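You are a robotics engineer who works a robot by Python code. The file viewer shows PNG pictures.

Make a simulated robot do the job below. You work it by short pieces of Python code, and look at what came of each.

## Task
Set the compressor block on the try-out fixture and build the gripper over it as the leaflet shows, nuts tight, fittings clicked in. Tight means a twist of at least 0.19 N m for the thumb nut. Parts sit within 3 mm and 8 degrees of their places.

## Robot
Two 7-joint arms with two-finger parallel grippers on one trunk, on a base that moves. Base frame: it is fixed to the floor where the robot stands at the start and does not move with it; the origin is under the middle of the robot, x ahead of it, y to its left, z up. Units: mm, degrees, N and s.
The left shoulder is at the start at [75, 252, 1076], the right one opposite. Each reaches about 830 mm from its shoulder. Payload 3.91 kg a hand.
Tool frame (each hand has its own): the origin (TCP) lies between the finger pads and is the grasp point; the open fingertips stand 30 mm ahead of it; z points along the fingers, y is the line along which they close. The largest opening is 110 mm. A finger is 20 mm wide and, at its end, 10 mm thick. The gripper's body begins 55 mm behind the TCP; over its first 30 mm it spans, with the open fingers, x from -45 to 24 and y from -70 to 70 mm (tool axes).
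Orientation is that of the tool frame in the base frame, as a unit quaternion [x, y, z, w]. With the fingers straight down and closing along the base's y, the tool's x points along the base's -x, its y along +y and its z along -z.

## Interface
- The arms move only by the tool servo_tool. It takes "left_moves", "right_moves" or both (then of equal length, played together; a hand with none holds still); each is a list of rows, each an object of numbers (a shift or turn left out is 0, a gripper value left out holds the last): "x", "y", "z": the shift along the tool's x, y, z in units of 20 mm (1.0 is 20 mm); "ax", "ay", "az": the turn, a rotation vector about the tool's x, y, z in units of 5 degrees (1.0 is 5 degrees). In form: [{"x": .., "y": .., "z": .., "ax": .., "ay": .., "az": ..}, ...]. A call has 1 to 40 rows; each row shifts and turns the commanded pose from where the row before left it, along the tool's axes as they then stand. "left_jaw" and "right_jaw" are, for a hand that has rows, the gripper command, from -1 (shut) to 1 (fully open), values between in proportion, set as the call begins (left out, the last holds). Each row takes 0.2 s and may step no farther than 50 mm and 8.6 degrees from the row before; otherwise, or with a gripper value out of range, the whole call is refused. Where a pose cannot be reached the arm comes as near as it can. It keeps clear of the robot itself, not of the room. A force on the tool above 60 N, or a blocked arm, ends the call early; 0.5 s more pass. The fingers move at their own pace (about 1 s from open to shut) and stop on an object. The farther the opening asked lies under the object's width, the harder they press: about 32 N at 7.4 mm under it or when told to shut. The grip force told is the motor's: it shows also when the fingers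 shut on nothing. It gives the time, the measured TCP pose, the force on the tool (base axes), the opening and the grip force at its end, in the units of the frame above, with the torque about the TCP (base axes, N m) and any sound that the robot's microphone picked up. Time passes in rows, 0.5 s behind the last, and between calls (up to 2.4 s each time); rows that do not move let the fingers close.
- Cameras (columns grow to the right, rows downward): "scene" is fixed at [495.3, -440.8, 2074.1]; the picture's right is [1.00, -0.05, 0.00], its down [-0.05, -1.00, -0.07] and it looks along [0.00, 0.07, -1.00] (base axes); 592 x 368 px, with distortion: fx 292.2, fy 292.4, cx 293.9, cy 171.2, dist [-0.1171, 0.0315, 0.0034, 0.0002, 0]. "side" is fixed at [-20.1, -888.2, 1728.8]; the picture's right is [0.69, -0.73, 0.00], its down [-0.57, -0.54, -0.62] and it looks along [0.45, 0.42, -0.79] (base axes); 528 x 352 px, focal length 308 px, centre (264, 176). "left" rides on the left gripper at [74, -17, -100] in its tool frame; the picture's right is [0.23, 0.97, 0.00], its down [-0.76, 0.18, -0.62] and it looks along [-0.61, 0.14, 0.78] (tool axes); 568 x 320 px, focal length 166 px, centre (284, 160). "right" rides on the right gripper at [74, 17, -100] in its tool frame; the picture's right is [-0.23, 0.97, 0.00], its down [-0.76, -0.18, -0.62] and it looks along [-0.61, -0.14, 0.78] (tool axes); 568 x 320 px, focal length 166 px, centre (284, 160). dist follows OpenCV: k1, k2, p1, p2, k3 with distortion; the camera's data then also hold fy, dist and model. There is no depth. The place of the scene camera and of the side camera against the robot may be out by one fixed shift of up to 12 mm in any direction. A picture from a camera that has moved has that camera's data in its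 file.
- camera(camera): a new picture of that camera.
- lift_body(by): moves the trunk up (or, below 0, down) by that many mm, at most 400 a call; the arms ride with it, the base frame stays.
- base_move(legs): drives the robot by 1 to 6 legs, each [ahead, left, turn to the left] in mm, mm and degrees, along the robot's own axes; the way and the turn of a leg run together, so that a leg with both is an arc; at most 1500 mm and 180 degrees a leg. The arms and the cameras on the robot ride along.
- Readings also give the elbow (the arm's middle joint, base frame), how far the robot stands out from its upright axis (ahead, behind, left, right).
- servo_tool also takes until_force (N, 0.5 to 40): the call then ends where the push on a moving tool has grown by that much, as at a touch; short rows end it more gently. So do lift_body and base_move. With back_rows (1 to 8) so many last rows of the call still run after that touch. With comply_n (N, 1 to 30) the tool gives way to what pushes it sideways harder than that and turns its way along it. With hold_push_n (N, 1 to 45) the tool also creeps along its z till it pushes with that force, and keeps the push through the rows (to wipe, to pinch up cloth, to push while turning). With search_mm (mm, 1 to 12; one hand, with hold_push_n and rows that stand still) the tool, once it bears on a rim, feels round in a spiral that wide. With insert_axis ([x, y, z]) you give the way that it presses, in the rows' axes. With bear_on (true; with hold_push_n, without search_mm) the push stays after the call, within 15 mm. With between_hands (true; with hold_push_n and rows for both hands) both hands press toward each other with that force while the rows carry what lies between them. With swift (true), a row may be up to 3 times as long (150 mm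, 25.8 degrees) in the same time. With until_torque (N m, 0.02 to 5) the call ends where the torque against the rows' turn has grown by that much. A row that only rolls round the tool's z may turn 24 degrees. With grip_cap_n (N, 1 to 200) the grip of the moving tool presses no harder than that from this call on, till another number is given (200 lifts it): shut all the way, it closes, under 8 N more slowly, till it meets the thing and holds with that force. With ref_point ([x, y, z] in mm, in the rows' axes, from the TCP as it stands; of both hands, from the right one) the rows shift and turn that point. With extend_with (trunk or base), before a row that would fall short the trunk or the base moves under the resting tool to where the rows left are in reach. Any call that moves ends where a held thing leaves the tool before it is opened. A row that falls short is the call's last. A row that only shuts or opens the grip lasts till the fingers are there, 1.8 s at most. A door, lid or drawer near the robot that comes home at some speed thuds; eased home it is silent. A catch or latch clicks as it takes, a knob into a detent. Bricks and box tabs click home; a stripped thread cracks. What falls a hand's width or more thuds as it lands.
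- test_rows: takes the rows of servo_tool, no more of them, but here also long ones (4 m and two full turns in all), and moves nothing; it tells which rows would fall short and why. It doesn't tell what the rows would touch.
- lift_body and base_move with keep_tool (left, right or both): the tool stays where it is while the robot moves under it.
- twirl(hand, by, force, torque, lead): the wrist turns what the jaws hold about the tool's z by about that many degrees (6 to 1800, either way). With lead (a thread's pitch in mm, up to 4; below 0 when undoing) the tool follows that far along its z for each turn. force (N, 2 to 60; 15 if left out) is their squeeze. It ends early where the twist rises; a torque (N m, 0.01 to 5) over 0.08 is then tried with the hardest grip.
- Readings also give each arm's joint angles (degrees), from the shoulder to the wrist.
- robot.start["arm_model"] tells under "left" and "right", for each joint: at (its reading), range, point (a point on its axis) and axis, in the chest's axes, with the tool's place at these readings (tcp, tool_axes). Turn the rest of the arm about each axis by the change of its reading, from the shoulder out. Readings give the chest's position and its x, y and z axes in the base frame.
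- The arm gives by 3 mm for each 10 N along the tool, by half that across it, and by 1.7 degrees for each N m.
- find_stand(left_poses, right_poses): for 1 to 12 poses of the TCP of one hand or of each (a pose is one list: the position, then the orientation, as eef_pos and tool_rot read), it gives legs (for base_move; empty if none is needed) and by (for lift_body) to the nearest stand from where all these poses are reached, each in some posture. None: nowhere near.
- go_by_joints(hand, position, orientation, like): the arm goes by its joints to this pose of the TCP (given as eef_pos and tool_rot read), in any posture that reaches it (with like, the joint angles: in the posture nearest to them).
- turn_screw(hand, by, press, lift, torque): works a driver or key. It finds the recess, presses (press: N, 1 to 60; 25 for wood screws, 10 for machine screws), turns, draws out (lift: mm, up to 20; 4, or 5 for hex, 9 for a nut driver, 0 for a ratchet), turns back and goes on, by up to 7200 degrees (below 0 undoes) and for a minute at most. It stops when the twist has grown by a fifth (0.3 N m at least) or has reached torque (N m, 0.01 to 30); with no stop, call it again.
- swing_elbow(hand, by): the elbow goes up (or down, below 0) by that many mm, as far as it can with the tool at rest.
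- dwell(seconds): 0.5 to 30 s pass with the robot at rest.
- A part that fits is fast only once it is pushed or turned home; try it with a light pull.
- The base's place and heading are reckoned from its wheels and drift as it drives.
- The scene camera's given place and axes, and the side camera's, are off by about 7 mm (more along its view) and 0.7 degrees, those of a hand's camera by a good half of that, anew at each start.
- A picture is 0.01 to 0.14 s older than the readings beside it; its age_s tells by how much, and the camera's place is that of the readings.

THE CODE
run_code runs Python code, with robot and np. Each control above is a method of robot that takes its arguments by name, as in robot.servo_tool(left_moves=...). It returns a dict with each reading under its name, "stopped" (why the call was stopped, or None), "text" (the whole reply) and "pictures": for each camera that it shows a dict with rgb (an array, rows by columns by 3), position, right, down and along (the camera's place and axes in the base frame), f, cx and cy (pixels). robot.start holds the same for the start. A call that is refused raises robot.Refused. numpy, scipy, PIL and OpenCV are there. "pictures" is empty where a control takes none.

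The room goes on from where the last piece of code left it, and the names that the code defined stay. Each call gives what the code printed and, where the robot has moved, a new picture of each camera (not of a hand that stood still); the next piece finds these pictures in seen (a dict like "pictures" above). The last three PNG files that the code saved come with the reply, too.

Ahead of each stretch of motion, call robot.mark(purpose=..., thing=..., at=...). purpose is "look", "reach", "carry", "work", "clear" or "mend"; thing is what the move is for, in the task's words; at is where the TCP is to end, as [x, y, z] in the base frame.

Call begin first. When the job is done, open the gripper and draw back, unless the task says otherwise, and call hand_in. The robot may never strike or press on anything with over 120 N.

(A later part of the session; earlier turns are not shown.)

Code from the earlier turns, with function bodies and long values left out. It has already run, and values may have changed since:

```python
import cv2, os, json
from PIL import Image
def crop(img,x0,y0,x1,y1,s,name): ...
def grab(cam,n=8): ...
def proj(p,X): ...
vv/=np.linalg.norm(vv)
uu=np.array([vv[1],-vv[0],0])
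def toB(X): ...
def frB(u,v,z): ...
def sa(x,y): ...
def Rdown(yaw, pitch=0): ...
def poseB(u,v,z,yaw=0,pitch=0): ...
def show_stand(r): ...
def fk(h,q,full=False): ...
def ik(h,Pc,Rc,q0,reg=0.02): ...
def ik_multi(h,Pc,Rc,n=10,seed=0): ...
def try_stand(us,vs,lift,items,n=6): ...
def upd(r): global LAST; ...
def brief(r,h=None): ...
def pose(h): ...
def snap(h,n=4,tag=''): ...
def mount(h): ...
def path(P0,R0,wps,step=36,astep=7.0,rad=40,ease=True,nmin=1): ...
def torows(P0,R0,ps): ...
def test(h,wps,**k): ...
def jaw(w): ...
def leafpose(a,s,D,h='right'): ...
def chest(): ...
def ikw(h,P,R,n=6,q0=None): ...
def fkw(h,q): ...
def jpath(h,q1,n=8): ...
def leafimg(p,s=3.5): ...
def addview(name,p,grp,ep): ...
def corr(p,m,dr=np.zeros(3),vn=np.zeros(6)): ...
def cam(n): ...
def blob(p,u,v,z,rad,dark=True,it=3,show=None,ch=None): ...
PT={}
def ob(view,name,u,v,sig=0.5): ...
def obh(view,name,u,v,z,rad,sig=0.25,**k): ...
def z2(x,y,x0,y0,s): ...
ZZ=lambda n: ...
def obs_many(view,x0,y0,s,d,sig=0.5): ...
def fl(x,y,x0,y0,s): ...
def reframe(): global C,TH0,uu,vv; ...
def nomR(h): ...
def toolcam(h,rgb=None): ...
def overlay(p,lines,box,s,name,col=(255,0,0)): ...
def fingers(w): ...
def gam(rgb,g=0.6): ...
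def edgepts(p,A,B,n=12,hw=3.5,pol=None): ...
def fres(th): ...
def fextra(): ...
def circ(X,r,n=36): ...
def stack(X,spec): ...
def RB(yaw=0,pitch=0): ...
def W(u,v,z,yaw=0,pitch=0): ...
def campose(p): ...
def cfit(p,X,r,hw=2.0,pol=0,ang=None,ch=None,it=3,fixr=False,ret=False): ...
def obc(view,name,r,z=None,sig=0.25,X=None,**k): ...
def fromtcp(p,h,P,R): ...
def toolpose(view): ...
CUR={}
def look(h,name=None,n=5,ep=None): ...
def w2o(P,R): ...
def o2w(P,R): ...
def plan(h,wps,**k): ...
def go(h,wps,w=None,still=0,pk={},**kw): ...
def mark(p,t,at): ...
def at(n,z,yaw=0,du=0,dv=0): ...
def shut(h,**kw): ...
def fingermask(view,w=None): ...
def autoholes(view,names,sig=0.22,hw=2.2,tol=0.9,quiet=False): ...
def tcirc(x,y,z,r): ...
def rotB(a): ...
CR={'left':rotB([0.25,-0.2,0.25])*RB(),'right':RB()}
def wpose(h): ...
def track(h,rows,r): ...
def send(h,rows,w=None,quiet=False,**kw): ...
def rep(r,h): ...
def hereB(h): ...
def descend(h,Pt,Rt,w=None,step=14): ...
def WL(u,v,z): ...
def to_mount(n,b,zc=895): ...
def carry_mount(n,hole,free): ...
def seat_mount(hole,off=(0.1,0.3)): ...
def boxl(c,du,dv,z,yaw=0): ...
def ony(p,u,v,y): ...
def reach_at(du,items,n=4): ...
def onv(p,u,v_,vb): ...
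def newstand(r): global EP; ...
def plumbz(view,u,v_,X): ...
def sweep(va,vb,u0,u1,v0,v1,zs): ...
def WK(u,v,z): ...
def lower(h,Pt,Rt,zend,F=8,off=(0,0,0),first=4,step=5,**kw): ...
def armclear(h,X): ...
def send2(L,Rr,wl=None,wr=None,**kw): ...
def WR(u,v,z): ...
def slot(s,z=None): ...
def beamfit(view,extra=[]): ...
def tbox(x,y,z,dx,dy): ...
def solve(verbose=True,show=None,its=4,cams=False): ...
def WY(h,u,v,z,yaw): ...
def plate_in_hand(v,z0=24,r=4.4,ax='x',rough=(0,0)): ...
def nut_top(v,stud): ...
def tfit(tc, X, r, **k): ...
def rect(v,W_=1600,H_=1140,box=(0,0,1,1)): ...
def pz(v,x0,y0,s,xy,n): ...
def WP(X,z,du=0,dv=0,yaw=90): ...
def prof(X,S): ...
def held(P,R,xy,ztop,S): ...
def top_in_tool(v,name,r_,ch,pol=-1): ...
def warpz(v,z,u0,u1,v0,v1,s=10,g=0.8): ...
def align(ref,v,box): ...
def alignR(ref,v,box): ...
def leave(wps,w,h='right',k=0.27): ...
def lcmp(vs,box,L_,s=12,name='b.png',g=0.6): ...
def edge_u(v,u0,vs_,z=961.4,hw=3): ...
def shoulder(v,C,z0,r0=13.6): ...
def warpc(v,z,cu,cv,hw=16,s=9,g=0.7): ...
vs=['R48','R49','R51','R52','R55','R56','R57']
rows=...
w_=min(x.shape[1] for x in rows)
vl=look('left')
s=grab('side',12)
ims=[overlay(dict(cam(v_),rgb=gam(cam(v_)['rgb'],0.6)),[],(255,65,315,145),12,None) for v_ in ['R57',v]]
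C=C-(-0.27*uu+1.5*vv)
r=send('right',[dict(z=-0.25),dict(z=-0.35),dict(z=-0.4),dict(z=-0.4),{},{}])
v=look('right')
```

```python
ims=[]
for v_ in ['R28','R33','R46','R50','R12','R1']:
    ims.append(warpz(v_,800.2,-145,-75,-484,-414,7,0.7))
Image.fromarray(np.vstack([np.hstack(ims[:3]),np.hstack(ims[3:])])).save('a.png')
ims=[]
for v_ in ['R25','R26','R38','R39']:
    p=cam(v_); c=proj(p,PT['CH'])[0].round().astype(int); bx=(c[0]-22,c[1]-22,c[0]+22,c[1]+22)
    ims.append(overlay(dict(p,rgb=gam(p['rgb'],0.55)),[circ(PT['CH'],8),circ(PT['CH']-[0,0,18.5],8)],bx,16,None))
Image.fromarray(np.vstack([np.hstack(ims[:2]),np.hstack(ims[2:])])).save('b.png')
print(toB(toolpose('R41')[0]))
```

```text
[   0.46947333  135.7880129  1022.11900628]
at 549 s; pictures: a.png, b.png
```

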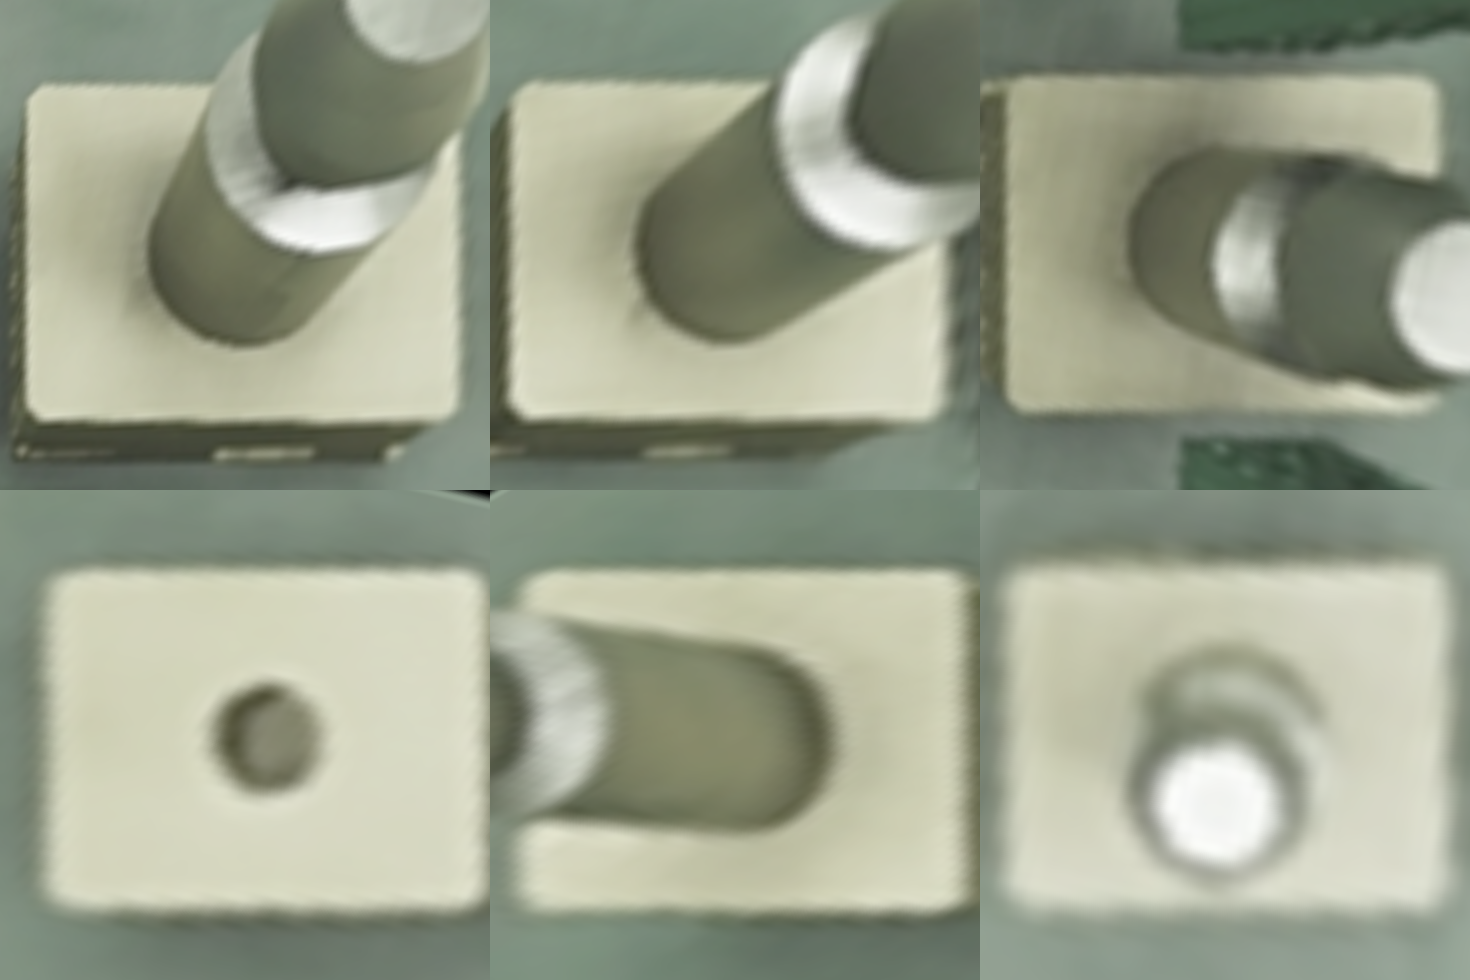

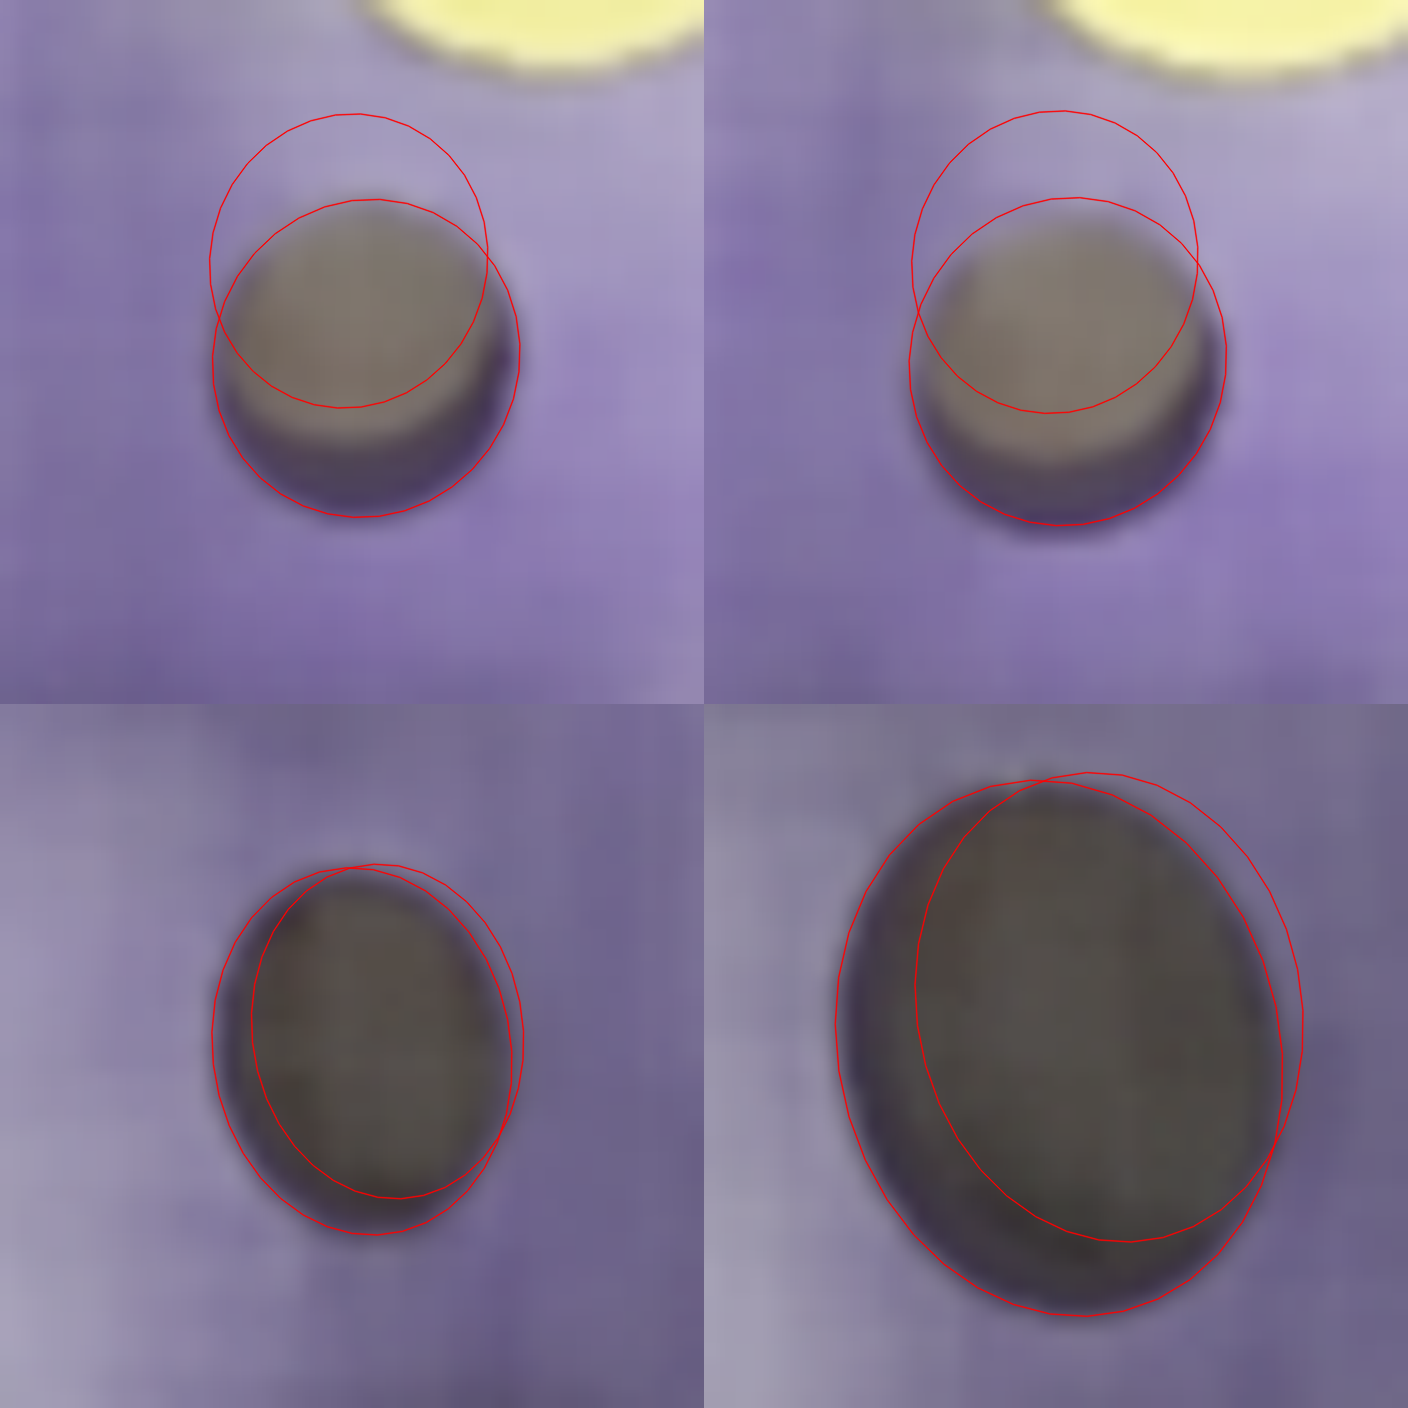

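```python
obc('R59','nR',4.05,pol=1,hw=3); obc('R59','yR',7.0,pol=-1,hw=2.5,ch=[0.5,0.5,-1],sig=0.5); solve(show=['CH']); print(hereB('right'))
mark('mend','silver fitting',np.r_[PT['CH'][:2],1022])
P0,R0=wpose('right'); G=PT['CH']
ps=[WP(G,1069),WP(G,1065),WP(G,1055),WP(G,1040),WP(G,1028),WP(G,1022)]
r=send('right',torows(P0,R0,ps),w=46)
v=look('right'); obc(v,'nR',4.05,pol=1,hw=3); obc(v,'nL',4.05,pol=1,hw=3,sig=0.4); solve(show=['CH'])
p=cam(v); P,R=toolpose(v); print(v,toB(P),R.inv().apply(PT['CH']-P).round(2), np.degrees(np.arccos(-R.apply([0,0,1])[2])))
X,r_,e=cfit(p,np.r_[G[:2],1029],7.3,pol=-1,hw=2,ang=np.arange(160,340,8)); print('top over cover',plumbz(v,*proj(p,X)[0],G)[0]-G[2], toB(X)-toB(G))
SS=[(0,7.3),(-8,11.3),(-21,13.6),(-46,13.6)]
overlay(dict(p,rgb=gam(p['rgb'],0.6)),[circ(PT['nR'],4),circ(PT['nL'],4)]+prof(PT['CH']+[0,0,46],SS),(250,70,320,185),11,'a.png');
```

```text
R59 nR shift [-0.64  0.1 ] r 3.95 e 0.04
R59 yR shift [-0.34  0.5 ] r 6.66 e 0.13
drift [-0.67 -1.95 -0.2 ] chi2 411.0 dof 888 last view R59 [ 0.35 -0.32  0.18 -0.01 -0.01 -0.01]
CH [ -0.3   1.5 983.2] [0.3 0.3 0.7]
[   0.29847879    1.04561649 1070.80414707]
t551.2 right B[   1.9    1.3 1021.7] rot[ 0.1  0.  90. ] F[ 0.1 -0.9 -0.1] T[ 0.03 -0.01 -0.03] w46.0 g0.1 q[ 89  12 -87 102  81 -92   0] elb[ -27. -304. 1200.] stop:
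R60 nR shift [-0.02  0.3 ] r 4.08 e 0.07
R60 nL shift [-0.06  0.07] r 3.66 e 0.06
drift [-0.67 -1.95 -0.2 ] chi2 411.2 dof 892 last view R60 [-0.07 -0.24  0.06 -0.    0.   -0.  ]
CH [ -0.3   1.5 983.2] [0.3 0.3 0.7]
R60 [   0.248721      2.02224322 1020.95609186] [ 0.64  0.44 37.77] 0.20680953701691135
top over cover 45.03184527793519 [-0.35849685 -0.56270801 45.8223963 ]
at 551 s; pictures: scene, right, side, a.png
```

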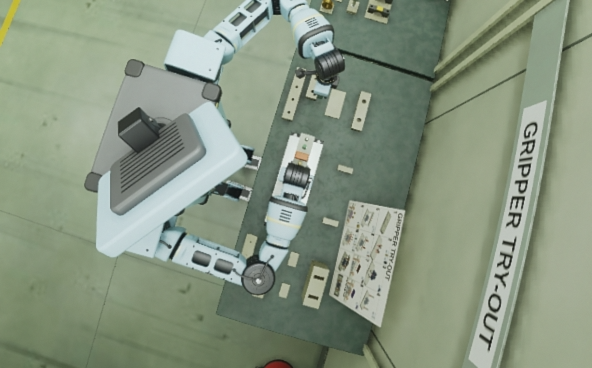

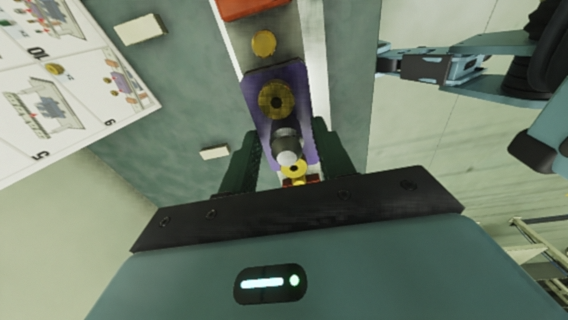

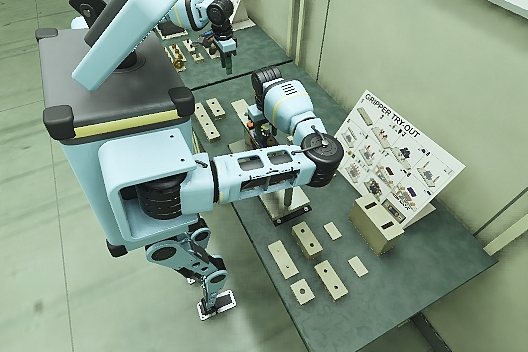

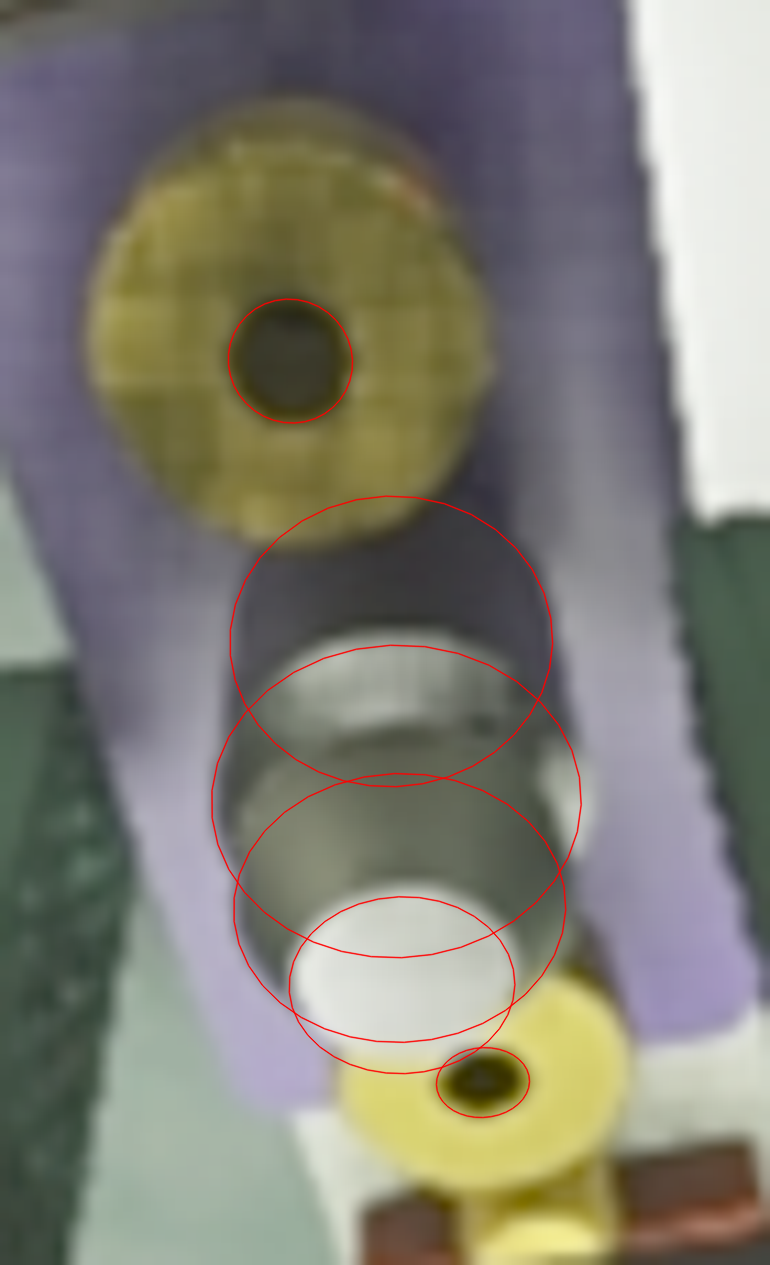

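```python
r=send('right',[dict(x=0.05,y=0.04)],w=0)
if r['right_grip_force']<20: r=send('right',[{}])
v0=look('right')
r=send('right',[dict(z=-0.04)]*3+[dict(z=-0.1)]*2+[dict(z=-0.25)]*2+[dict(z=-0.15)],until_force=9)
print(r['stopped'])
v=look('right'); obc(v,'nR',4.05,pol=1,hw=3); obc(v,'yR',7.0,pol=-1,hw=2.5,ch=[0.5,0.5,-1],sig=0.5); solve(show=['CH'])
p=cam(v); P,R=toolpose(v); print(v,toB(P),R.inv().apply(PT['CH']-P).round(2))
print('fitting in hand',align(v0,v,(276,140,298,166)))
overlay(dict(p,rgb=gam(p['rgb'],0.6)),[circ(PT['nR'],4),circ(PT['nL'],4),circ(PT['CH'],8)],(250,70,320,185),11,'a.png');
```

```text
t552.0 right B[   0.4    2.  1021.5] rot[ 0.1  0.  89.8] F[-0.7 -0.4  0.1] T[ 0.02  0.02 -0.04] w27.4 g31.9 q[ 89  12 -87 103  81 -92   0] elb[ -26. -306. 1198.] stop:
t554.0 right B[  -2.2    0.2 1041.6] rot[ 0.1  0.1 89.8] F[-0.4  0.6 -2.2] T[ 0.    0.   -0.02] w27.4 g31.8 q[ 90  12 -86 104  83 -94   1] elb[ -27. -306. 1210.] stop:
None
R62 nR shift [0.07 0.55] r 4.09 e 0.04
R62 yR shift [-0.65  0.23] r 7.25 e 0.21
drift [-0.68 -1.95 -0.2 ] chi2 414.2 dof 896 last view R62 [-0.01 -0.33 -0.26 -0.01 -0.    0.01]
CH [ -0.3   1.5 983.2] [0.3 0.3 0.7]
R62 [  -1.49353817    0.30828238 1041.5074478 ] [-1.11 -1.36 58.31]
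fitting in hand (array([-0.16416144,  0.01662459], dtype=float32), 0.9639783290216569)
at 554 s; pictures: scene, right, side, a.png
```

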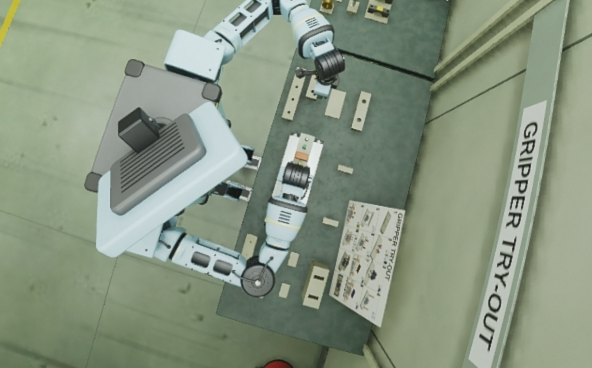

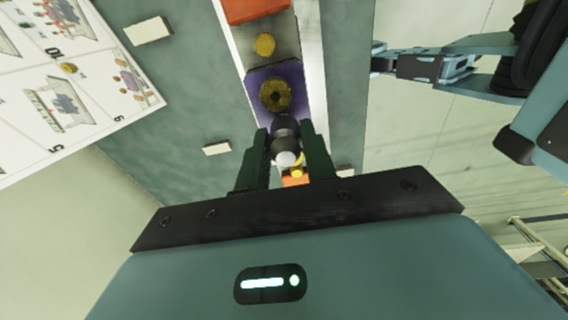

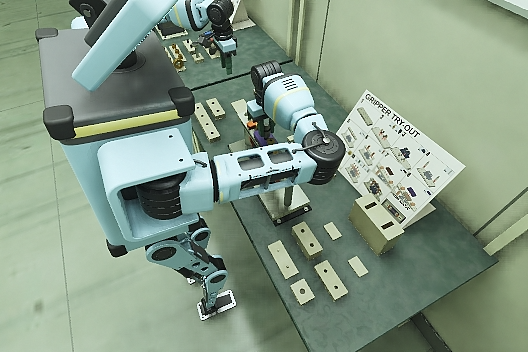

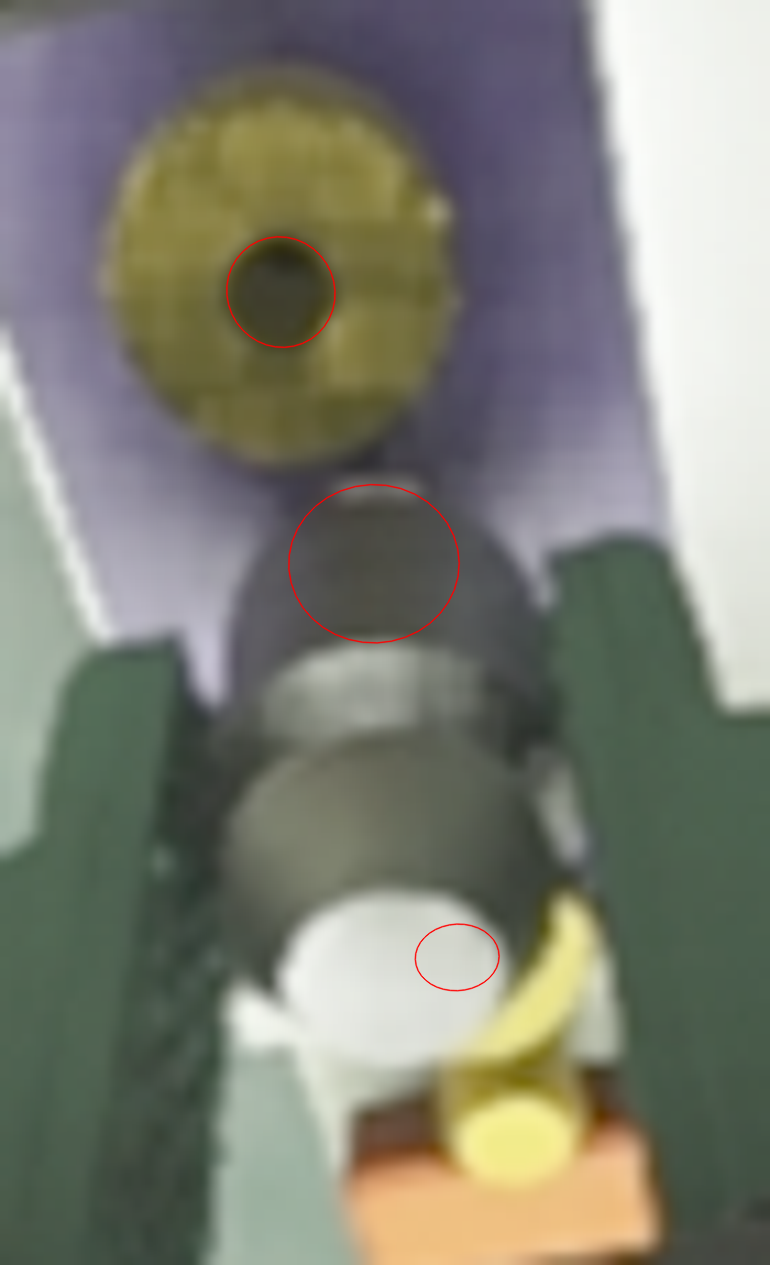

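```python
obc('R61','nR',4.05,pol=1,hw=3); obc('R61','nL',4.05,pol=1,hw=3,sig=0.4); solve(show=['CH'])
P1,R1_=toolpose('R61'); off=R1_.inv().apply(PT['CH']-P1); print(toB(P1),off.round(2),hereB('right'))
tgt=PT['CH']; o=np.r_[off[0]*0.5+0.15,off[1]*0.5-0.1,45]
r=lower('right',tgt,CR['right'],1012,F=8,off=o,first=3,step=2.2)
v=look('right'); obc(v,'nR',4.05,pol=1,hw=3); obc(v,'nL',4.05,pol=1,hw=3,sig=0.4); solve(show=['CH']); P,R=toolpose(v); print(v,toB(P),R.inv().apply(PT['CH']-P).round(2)); v1=v
print('vs grip picture',align('R61',v,(238,15,315,115)),align('R61',v,(276,140,298,166)))
```

```text
R61 nR shift [-0.37 -0.28] r 4.13 e 0.07
R61 nL shift [-0.34 -0.31] r 3.66 e 0.05
drift [-0.67 -1.95 -0.2 ] chi2 414.6 dof 900 last view R62 [-0.03 -0.34 -0.27 -0.01 -0.    0.01]
CH [ -0.3   1.5 983.2] [0.3 0.3 0.7]
[  -0.46917839    1.0102298  1022.08933916] [-0.33 -0.2  38.9 ] [  -1.50693415    0.29743666 1041.50125408]
t557.1 right B[   0.5    1.3 1022.5] rot[ 0.3  0.  89.7] F[-2.5 -1.1 -3. ] T[0.01 0.1  0.02] w27.4 g32.0 q[ 88  12 -87 103  81 -93   0] elb[ -23. -306. 1200.] stop:stopped in row 13 (right hand): the force on the tool changed by as much as was asked; the
   >> ['heard: snap']
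R63 nR shift [ 0.89 -0.43] r 4.09 e 0.05
R63 nL shift [ 0.81 -0.39] r 3.64 e 0.07
drift [-0.67 -1.95 -0.2 ] chi2 416.2 dof 904 last view R63 [-0.59  0.58  0.    0.02  0.02  0.01]
CH [ -0.3   1.5 983.2] [0.3 0.3 0.7]
R63 [  -0.63772996    1.02636602 1022.43151631] [-0.33 -0.49 39.25]
vs grip picture (array([-0.25474966, -0.05034812], dtype=float32), 0.9574848209992597) (array([-0.07924541, -0.07177895], dtype=float32), 0.9970157212551998)
at 557 s; pictures: scene, right, side
```

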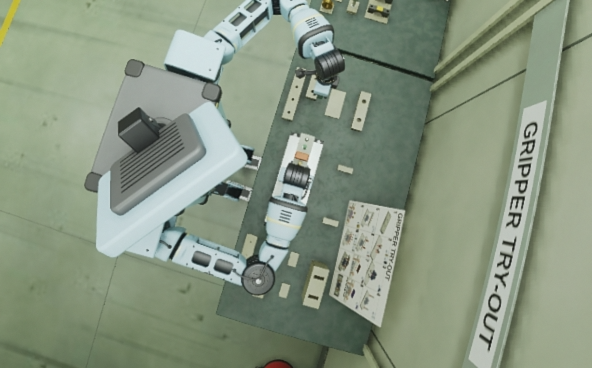

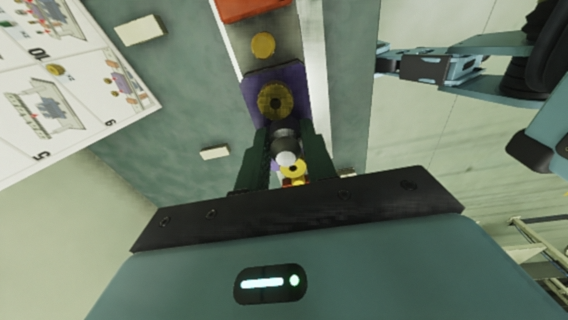

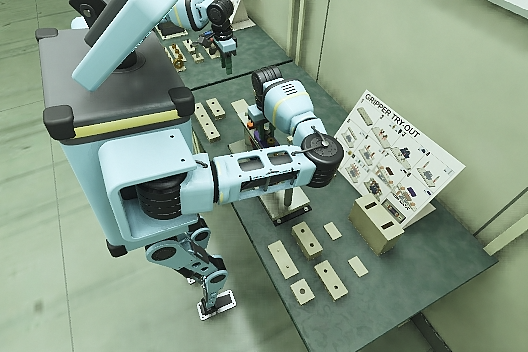

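```python
r=send('right',[dict(x=0.01,y=0.025,z=0.03),{},{}],w=0,grip_cap_n=6)
print(r.get('heard'))
if not r.get('heard'):
    r=send('right',[{},{},{}],w=34)
    print(r.get('heard'))
v=look('right'); print('vs',align('R63',v,(238,15,315,115)),align('R63',v,(276,140,298,166)))
```

```text
t557.7 right B[  -0.     1.2 1022.5] rot[ 0.1 -0.1 89.7] F[-1.6  0.4 -0.2] T[ 0.01 -0.03  0.03] w27.5 g8.3 q[ 88  12 -87 103  81 -93   0] elb[ -23. -306. 1200.] stop:
None
t558.7 right B[   0.2    1.2 1022.4] rot[ 0.1 -0.1 89.7] F[-0.1 -0.9 -0.4] T[ 0.02 -0.02 -0.02] w33.8 g0.0 q[ 88  12 -87 103  81 -93   0] elb[ -23. -306. 1200.] stop:
   >> ['heard: pop']
pop
vs (array([ 0.28800914, -0.08049329], dtype=float32), 0.936296590097992) (array([-0.11281428, -0.13421941], dtype=float32), 0.9871329831957398)
at 559 s; pictures: scene, right, side
```

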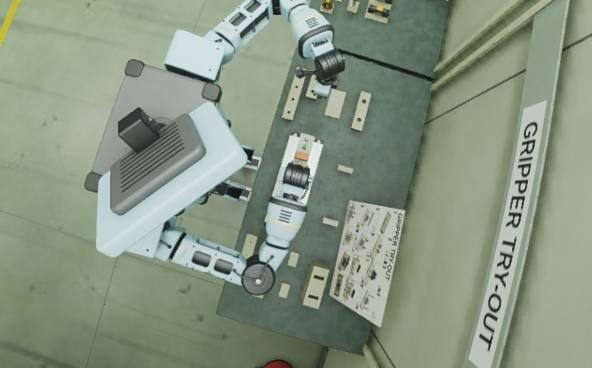

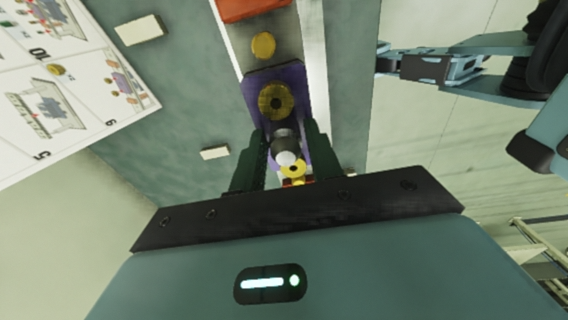

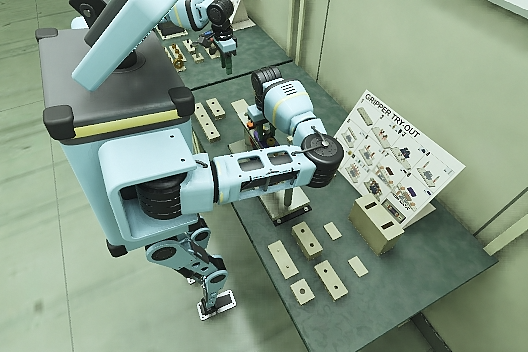

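```python
r=send('right',[{}],w=0,grip_cap_n=200)
if r['right_grip_force']<20: r=send('right',[{}])
v0=look('right')
r=send('right',[{}]*8,hold_push_n=44)
v=look('right'); print('pressed: cover',align(v0,v,(238,15,315,115))[0],'nutL',align(v0,v,(284,164,304,178))[0],'fit',align(v0,v,(276,140,296,162))[0])
```

```text
t559.3 right B[   0.2    1.2 1022.4] rot[ 0.1  0.  89.7] F[0.7 0.4 0.1] T[ 0.04  0.03 -0.01] w27.2 g32.2 q[ 88  12 -87 103  81 -93   0] elb[ -23. -306. 1200.] stop:
t561.1 right B[  -1.     0.8 1015. ] rot[ 0.2 -0.5 90. ] F[-1.1 -4.  43.6] T[-0.09  0.15 -0.04] w27.2 g32.0 q[ 88  12 -87 102  80 -92   0] elb[ -29. -307. 1194.] stop:
   >> ['heard: snap']
Traceback (most recent call last):
  File "code160", line 5, in <module>
    v=look('right'); print('pressed: cover',align(v0,v,(238,15,315,115))[0],'nutL',align(v0,v,(284,164,304,178))[0],'fit',align(v0,v,(276,140,296,162))[0])
                                                                                   ~~~~~^^^^^^^^^^^^^^^^^^^^^^^^
  File "code121", line 5, in align
    M=np.eye(2,3,dtype=np.float32); cc,M=cv2.findTransformECC(hp(a)[y0:y1,x0:x1],hp(b)[y0:y1,x0:x1],M,cv2.MOTION_TRANSLATION,(3,100,1e-5),None,1)
                                         ~~~~~~~~~~~~~~~~~~~~^^^^^^^^^^^^^^^^^^^^^^^^^^^^^^^^^^^^^^^^^^^^^^^^^^^^^^^^^^^^^^^^^^^^^^^^^^^^^^^^^^^^
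cv2.error: OpenCV(4.12.0) /io/opencv/modules/video/src/ecc.cpp:589: error: (-7:Iterations do not converge) The algorithm stopped before its convergence. The correlation is going to be minimized. Images may be uncorrelated or non-overlapped in function 'findTransformECC'
at 561 s; pictures: scene, right, side
```

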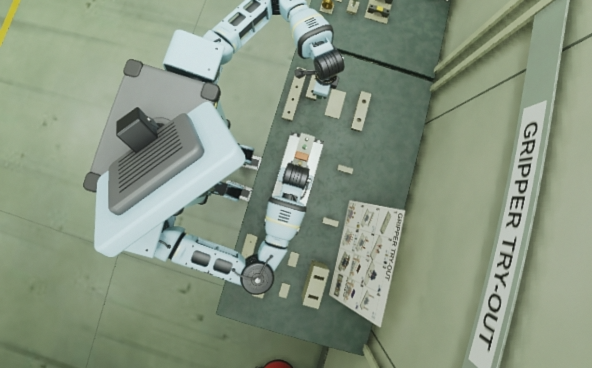

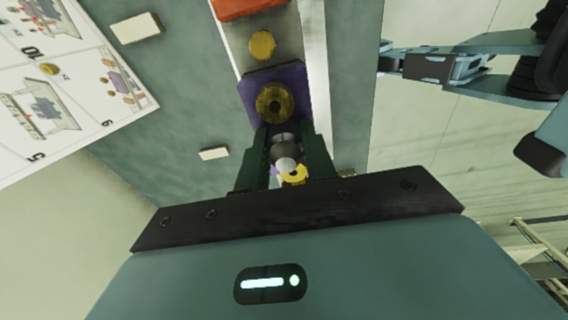

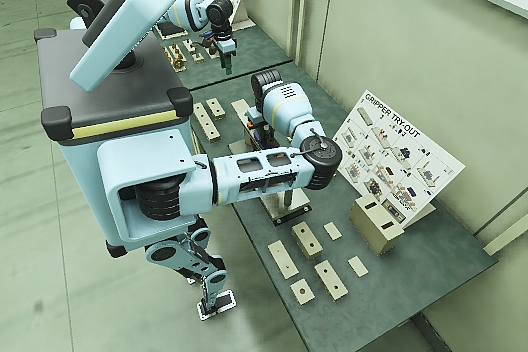

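```python
v=CUR['right'][0]; print(v0,v)
obc(v0,'nR',4.05,pol=1,hw=3); obc(v0,'nL',4.05,pol=1,hw=3,sig=0.4)
obc(v,'nR',4.05,pol=1,hw=3); obc(v,'nL',4.05,pol=1,hw=3,sig=0.4); solve(show=['CH'])
ims=[]
for v_ in [v0,v]:
    p=cam(v_); P,R=toolpose(v_); X,r_,e=cfit(p,np.r_[G[:2],1028.5],7.3,pol=-1,hw=2.5,ang=np.arange(160,340,8))
    print(v_,toB(P).round(2),'top over cover',np.round(plumbz(v_,*proj(p,X)[0],G)[0]-G[2],2),'shoulder',np.round(shoulder(v_,G,1007)[0]-G[2],2))
    ims.append(overlay(dict(p,rgb=gam(p['rgb'],0.6)),[circ(PT['nR'],4),circ(PT['nL'],4)]+prof(PT['CH']+[0,0,45.2],SS),(250,70,320,185),11,None))
Image.fromarray(np.hstack(ims)).save('a.png')
```

```text
R65 R66
R65 nR shift [-0.74  0.47] r 4.13 e 0.05
R65 nL shift [-0.77  0.61] r 3.65 e 0.05
R66 nR shift [-0.47  0.9 ] r 4.1 e 0.07
R66 nL shift [-0.63  0.97] r 3.46 e 0.21
drift [-0.68 -1.95 -0.2 ] chi2 419.4 dof 912 last view R66 [ 0.19 -0.78 -0.19 -0.02 -0.   -0.01]
CH [ -0.3   1.5 983.2] [0.3 0.3 0.7]
R65 [  -0.51    1.08 1022.38] top over cover 45.29 shoulder 23.94
R66 [  -0.73    1.79 1014.74] top over cover 45.31 shoulder 24.04
at 561 s; pictures: a.png
```

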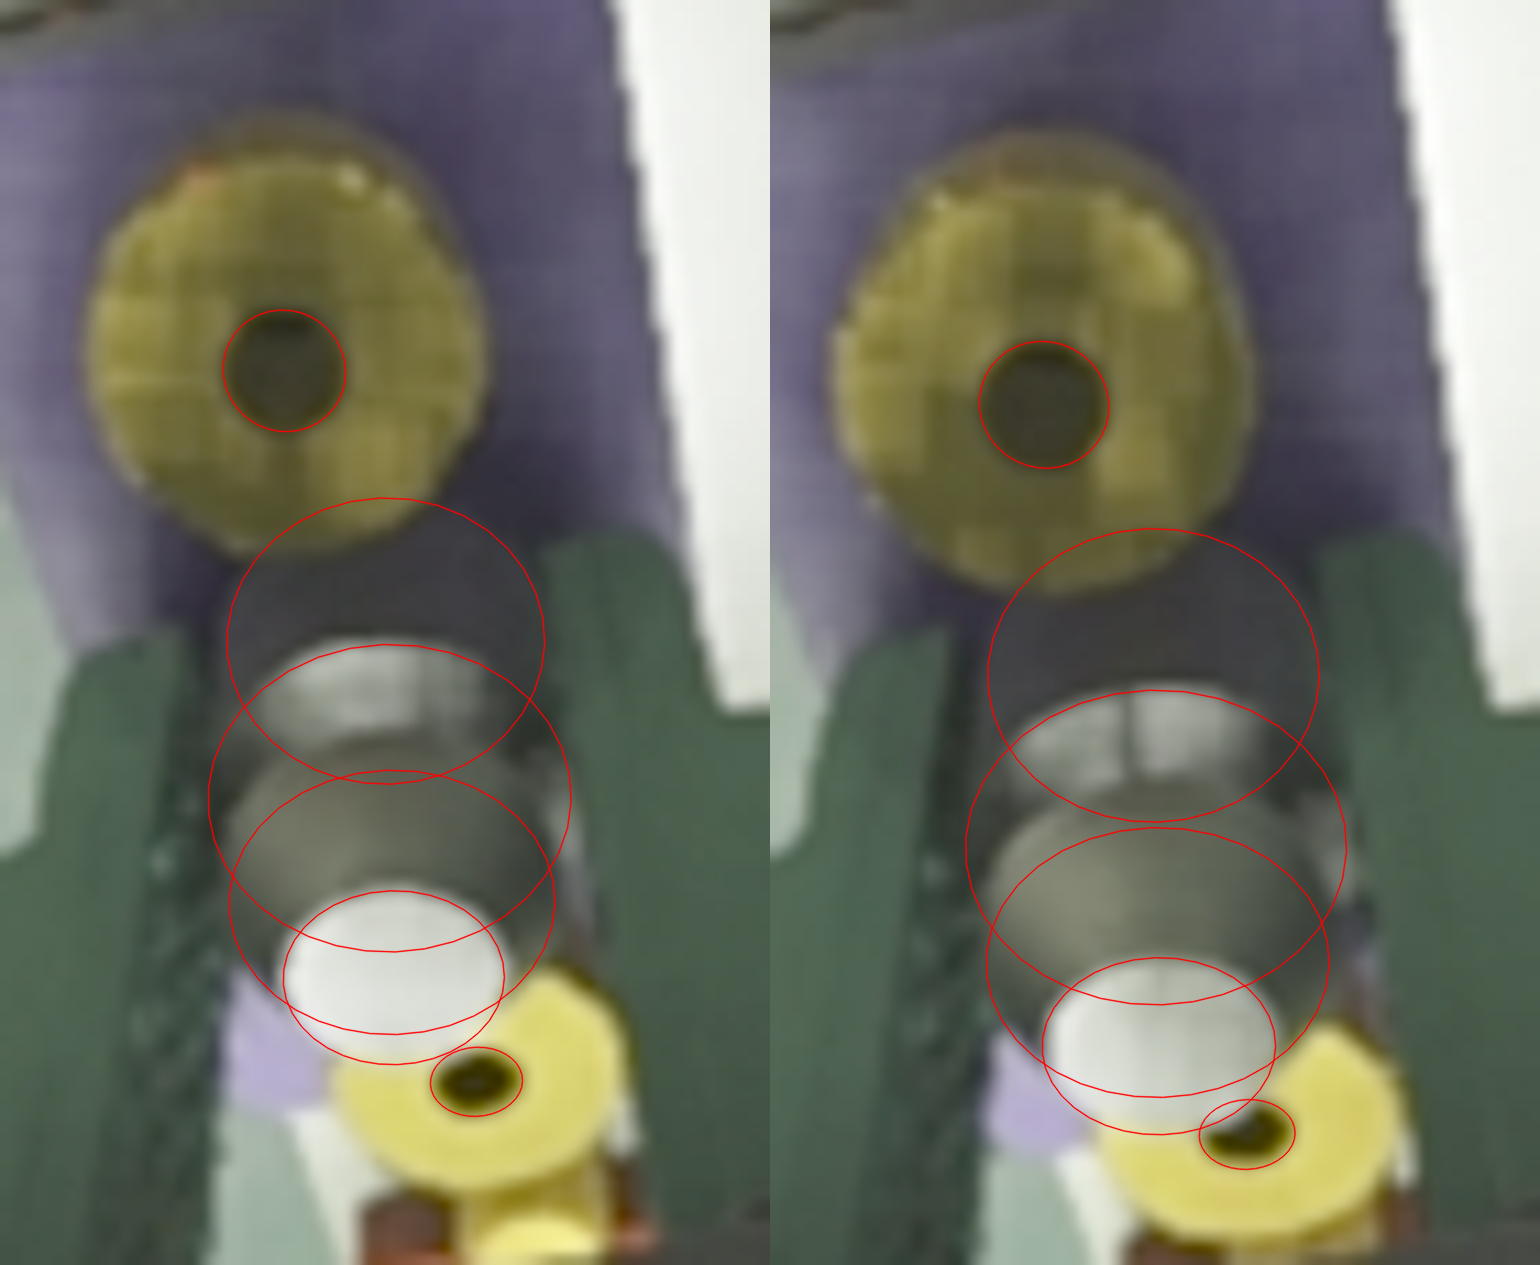

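```python
r=send('right',[dict(z=-0.3),dict(z=-0.35),dict(z=-0.2),{},{}])
for i in range(3):
    Fz=r['right_contact_force'][2]
    if Fz<-7 or r.get('heard'): break
    r=send('right',[dict(z=-min(0.25,max(0.04,(Fz+8)*0.25/20))),{},{}])
v=look('right'); obc(v,'nR',4.05,pol=1,hw=3); obc(v,'nL',4.05,pol=1,hw=3,sig=0.4); solve(show=[]); 
def stat(v_):
    p=cam(v_); P,R=toolpose(v_); X,r_,e=cfit(p,np.r_[G[:2],1028.5],7.3,pol=-1,hw=2.5,ang=np.arange(160,340,8))
    print(v_,toB(P).round(2),'top over cover',np.round(plumbz(v_,*proj(p,X)[0],G)[0]-G[2],2),'shoulder',np.round(shoulder(v_,G,1007)[0]-G[2],2))
stat(v)
```

```text
t562.2 right B[  -1.1    0.7 1015. ] rot[ 0.3 -0.3 90. ] F[-0.2 -0.2  2.6] T[0.16 0.   0.04] w27.2 g32.3 q[ 88  12 -87 103  80 -92   0] elb[ -28. -307. 1195.] stop:
t563.5 right B[  -1.1    0.7 1015.1] rot[ 0.3 -0.3 90. ] F[-1.4  0.2 -3.2] T[ 0.15 -0.08  0.  ] w27.2 g32.2 q[ 88  12 -87 103  80 -92   0] elb[ -28. -307. 1195.] stop:
t564.2 right B[  -1.1    0.7 1015.1] rot[ 0.2 -0.2 90. ] F[-1.7 -0.5 -5.9] T[ 0.16 -0.02  0.01] w27.2 g31.3 q[ 88  12 -87 103  80 -92   0] elb[ -28. -307. 1195.] stop:
t564.9 right B[  -1.     0.8 1015.1] rot[ 0.2 -0.2 90. ] F[-1.5 -0.9 -4.6] T[0.1  0.01 0.03] w27.2 g32.0 q[ 88  12 -87 103  80 -92   0] elb[ -28. -307. 1195.] stop:
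R67 nR shift [0.28 0.41] r 4.18 e 0.06
R67 nL shift [-0.06  0.81] r 3.46 e 0.22
drift [-0.68 -1.95 -0.2 ] chi2 420.5 dof 916 last view R67 [-0.23 -0.19 -0.32 -0.01  0.01 -0.01]
R67 [  -0.8     1.54 1015.37] top over cover 45.31 shoulder 24.2
at 565 s; pictures: scene, side
```

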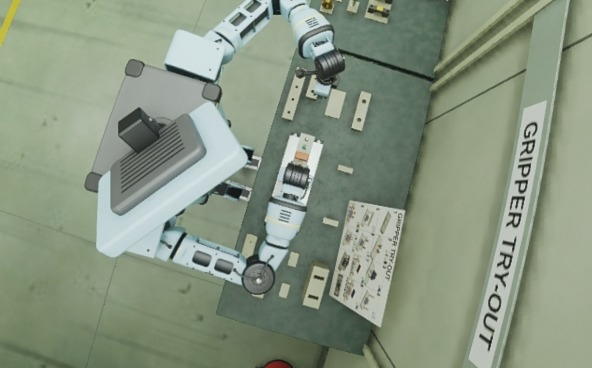

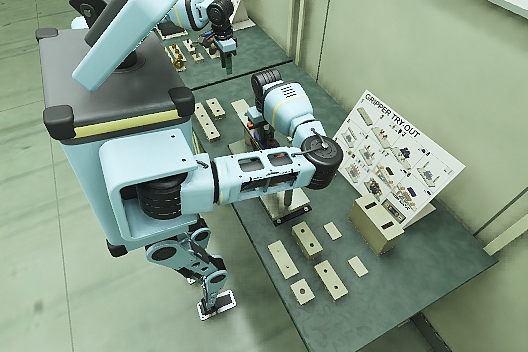

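```python
r=send('right',[dict(z=-0.04),dict(z=-0.04),{},{},{}])
v=look('right'); print('cover',align('R67',v,(238,15,315,115))[0],'nutR',align('R67',v,(258,84,296,124))[0],'fit',align('R67',v,(276,146,296,168))[0])
vl=look('left'); print(vl)
```

```text
t566.0 right B[  -0.8    0.4 1020.6] rot[ 0.3 -0.2 89.9] F[ 0.8  1.4 -0.1] T[ 0.07 -0.05  0.03] w27.2 g32.6 q[ 88  12 -87 103  80 -93   0] elb[ -27. -305. 1198.] stop:
   >> ['heard: pop']
cover [-0.4353048 -0.9793909] nutR [ 0.19726211 -2.807845  ] fit [-0.04427989 -0.01430585]
L60
at 566 s; pictures: scene, right, side
```

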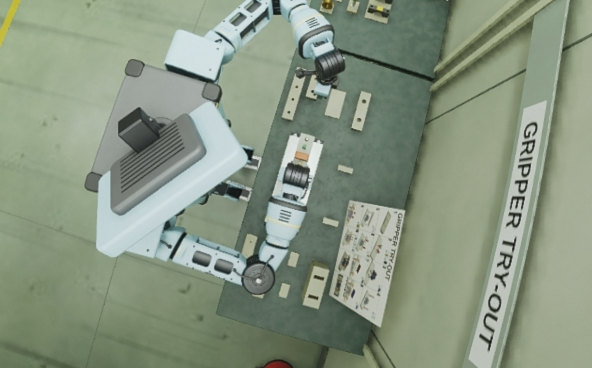

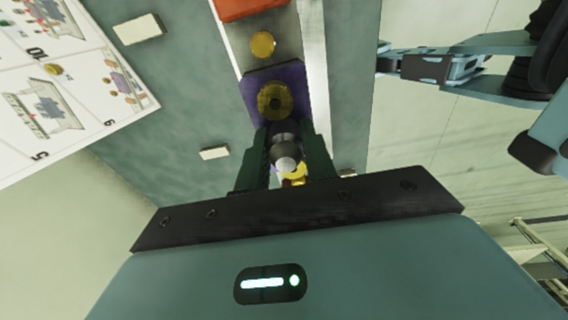

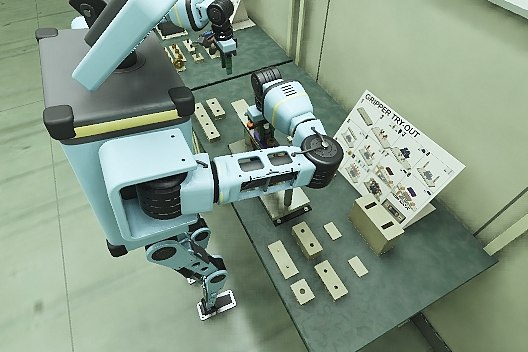

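```python
def warpv(v,vplane,u0,u1,z0,z1,s=14,g=0.6):
    p=cam(v); a,b=np.meshgrid(np.arange(u0,u1,1/s),np.arange(z1,z0,-1/s))
    X=frB(0,vplane,0)[None,None]+a[...,None]*uu+b[...,None]*np.array([0,0,1.])
    px=proj(p,X.reshape(-1,3)).reshape(*a.shape,2).astype(np.float32)
    im=cv2.remap(gam(p['rgb'],g),px[...,0],px[...,1],cv2.INTER_CUBIC)
    for z in range(int(np.ceil(z0/5)*5),int(z1),5):
        y=int((z1-z)*s); cv2.line(im,(0,y),(25,y),(255,0,0),1); cv2.putText(im,str(z),(28,y+4),0,0.45,(255,255,0),1)
    return im
ims=[warpv('L51',51.3,-26,26,955,992),warpv('R50',-48.7,-26,26,955,992),warpv('R23',-48.7,-26,26,955,992),warpv('L52',51.3,-26,26,955,992)]
Image.fromarray(np.vstack([np.hstack(ims[:2]),np.hstack(ims[2:])])).save('a.png')
ims=[gam(rect(v_,500,500,(0.455,0.685,0.495,0.745)),1.3) for v_ in ['R3','R34','R35','R43','R44','R47']]
Image.fromarray(np.vstack([np.hstack(ims[:3]),np.hstack(ims[3:])])).save('b.png')
crop(gam(cam('R4')['rgb'],0.8),150,60,350,190,7,'c.png')
```

```text
at 566 s; pictures: a.png, b.png, c.png
```

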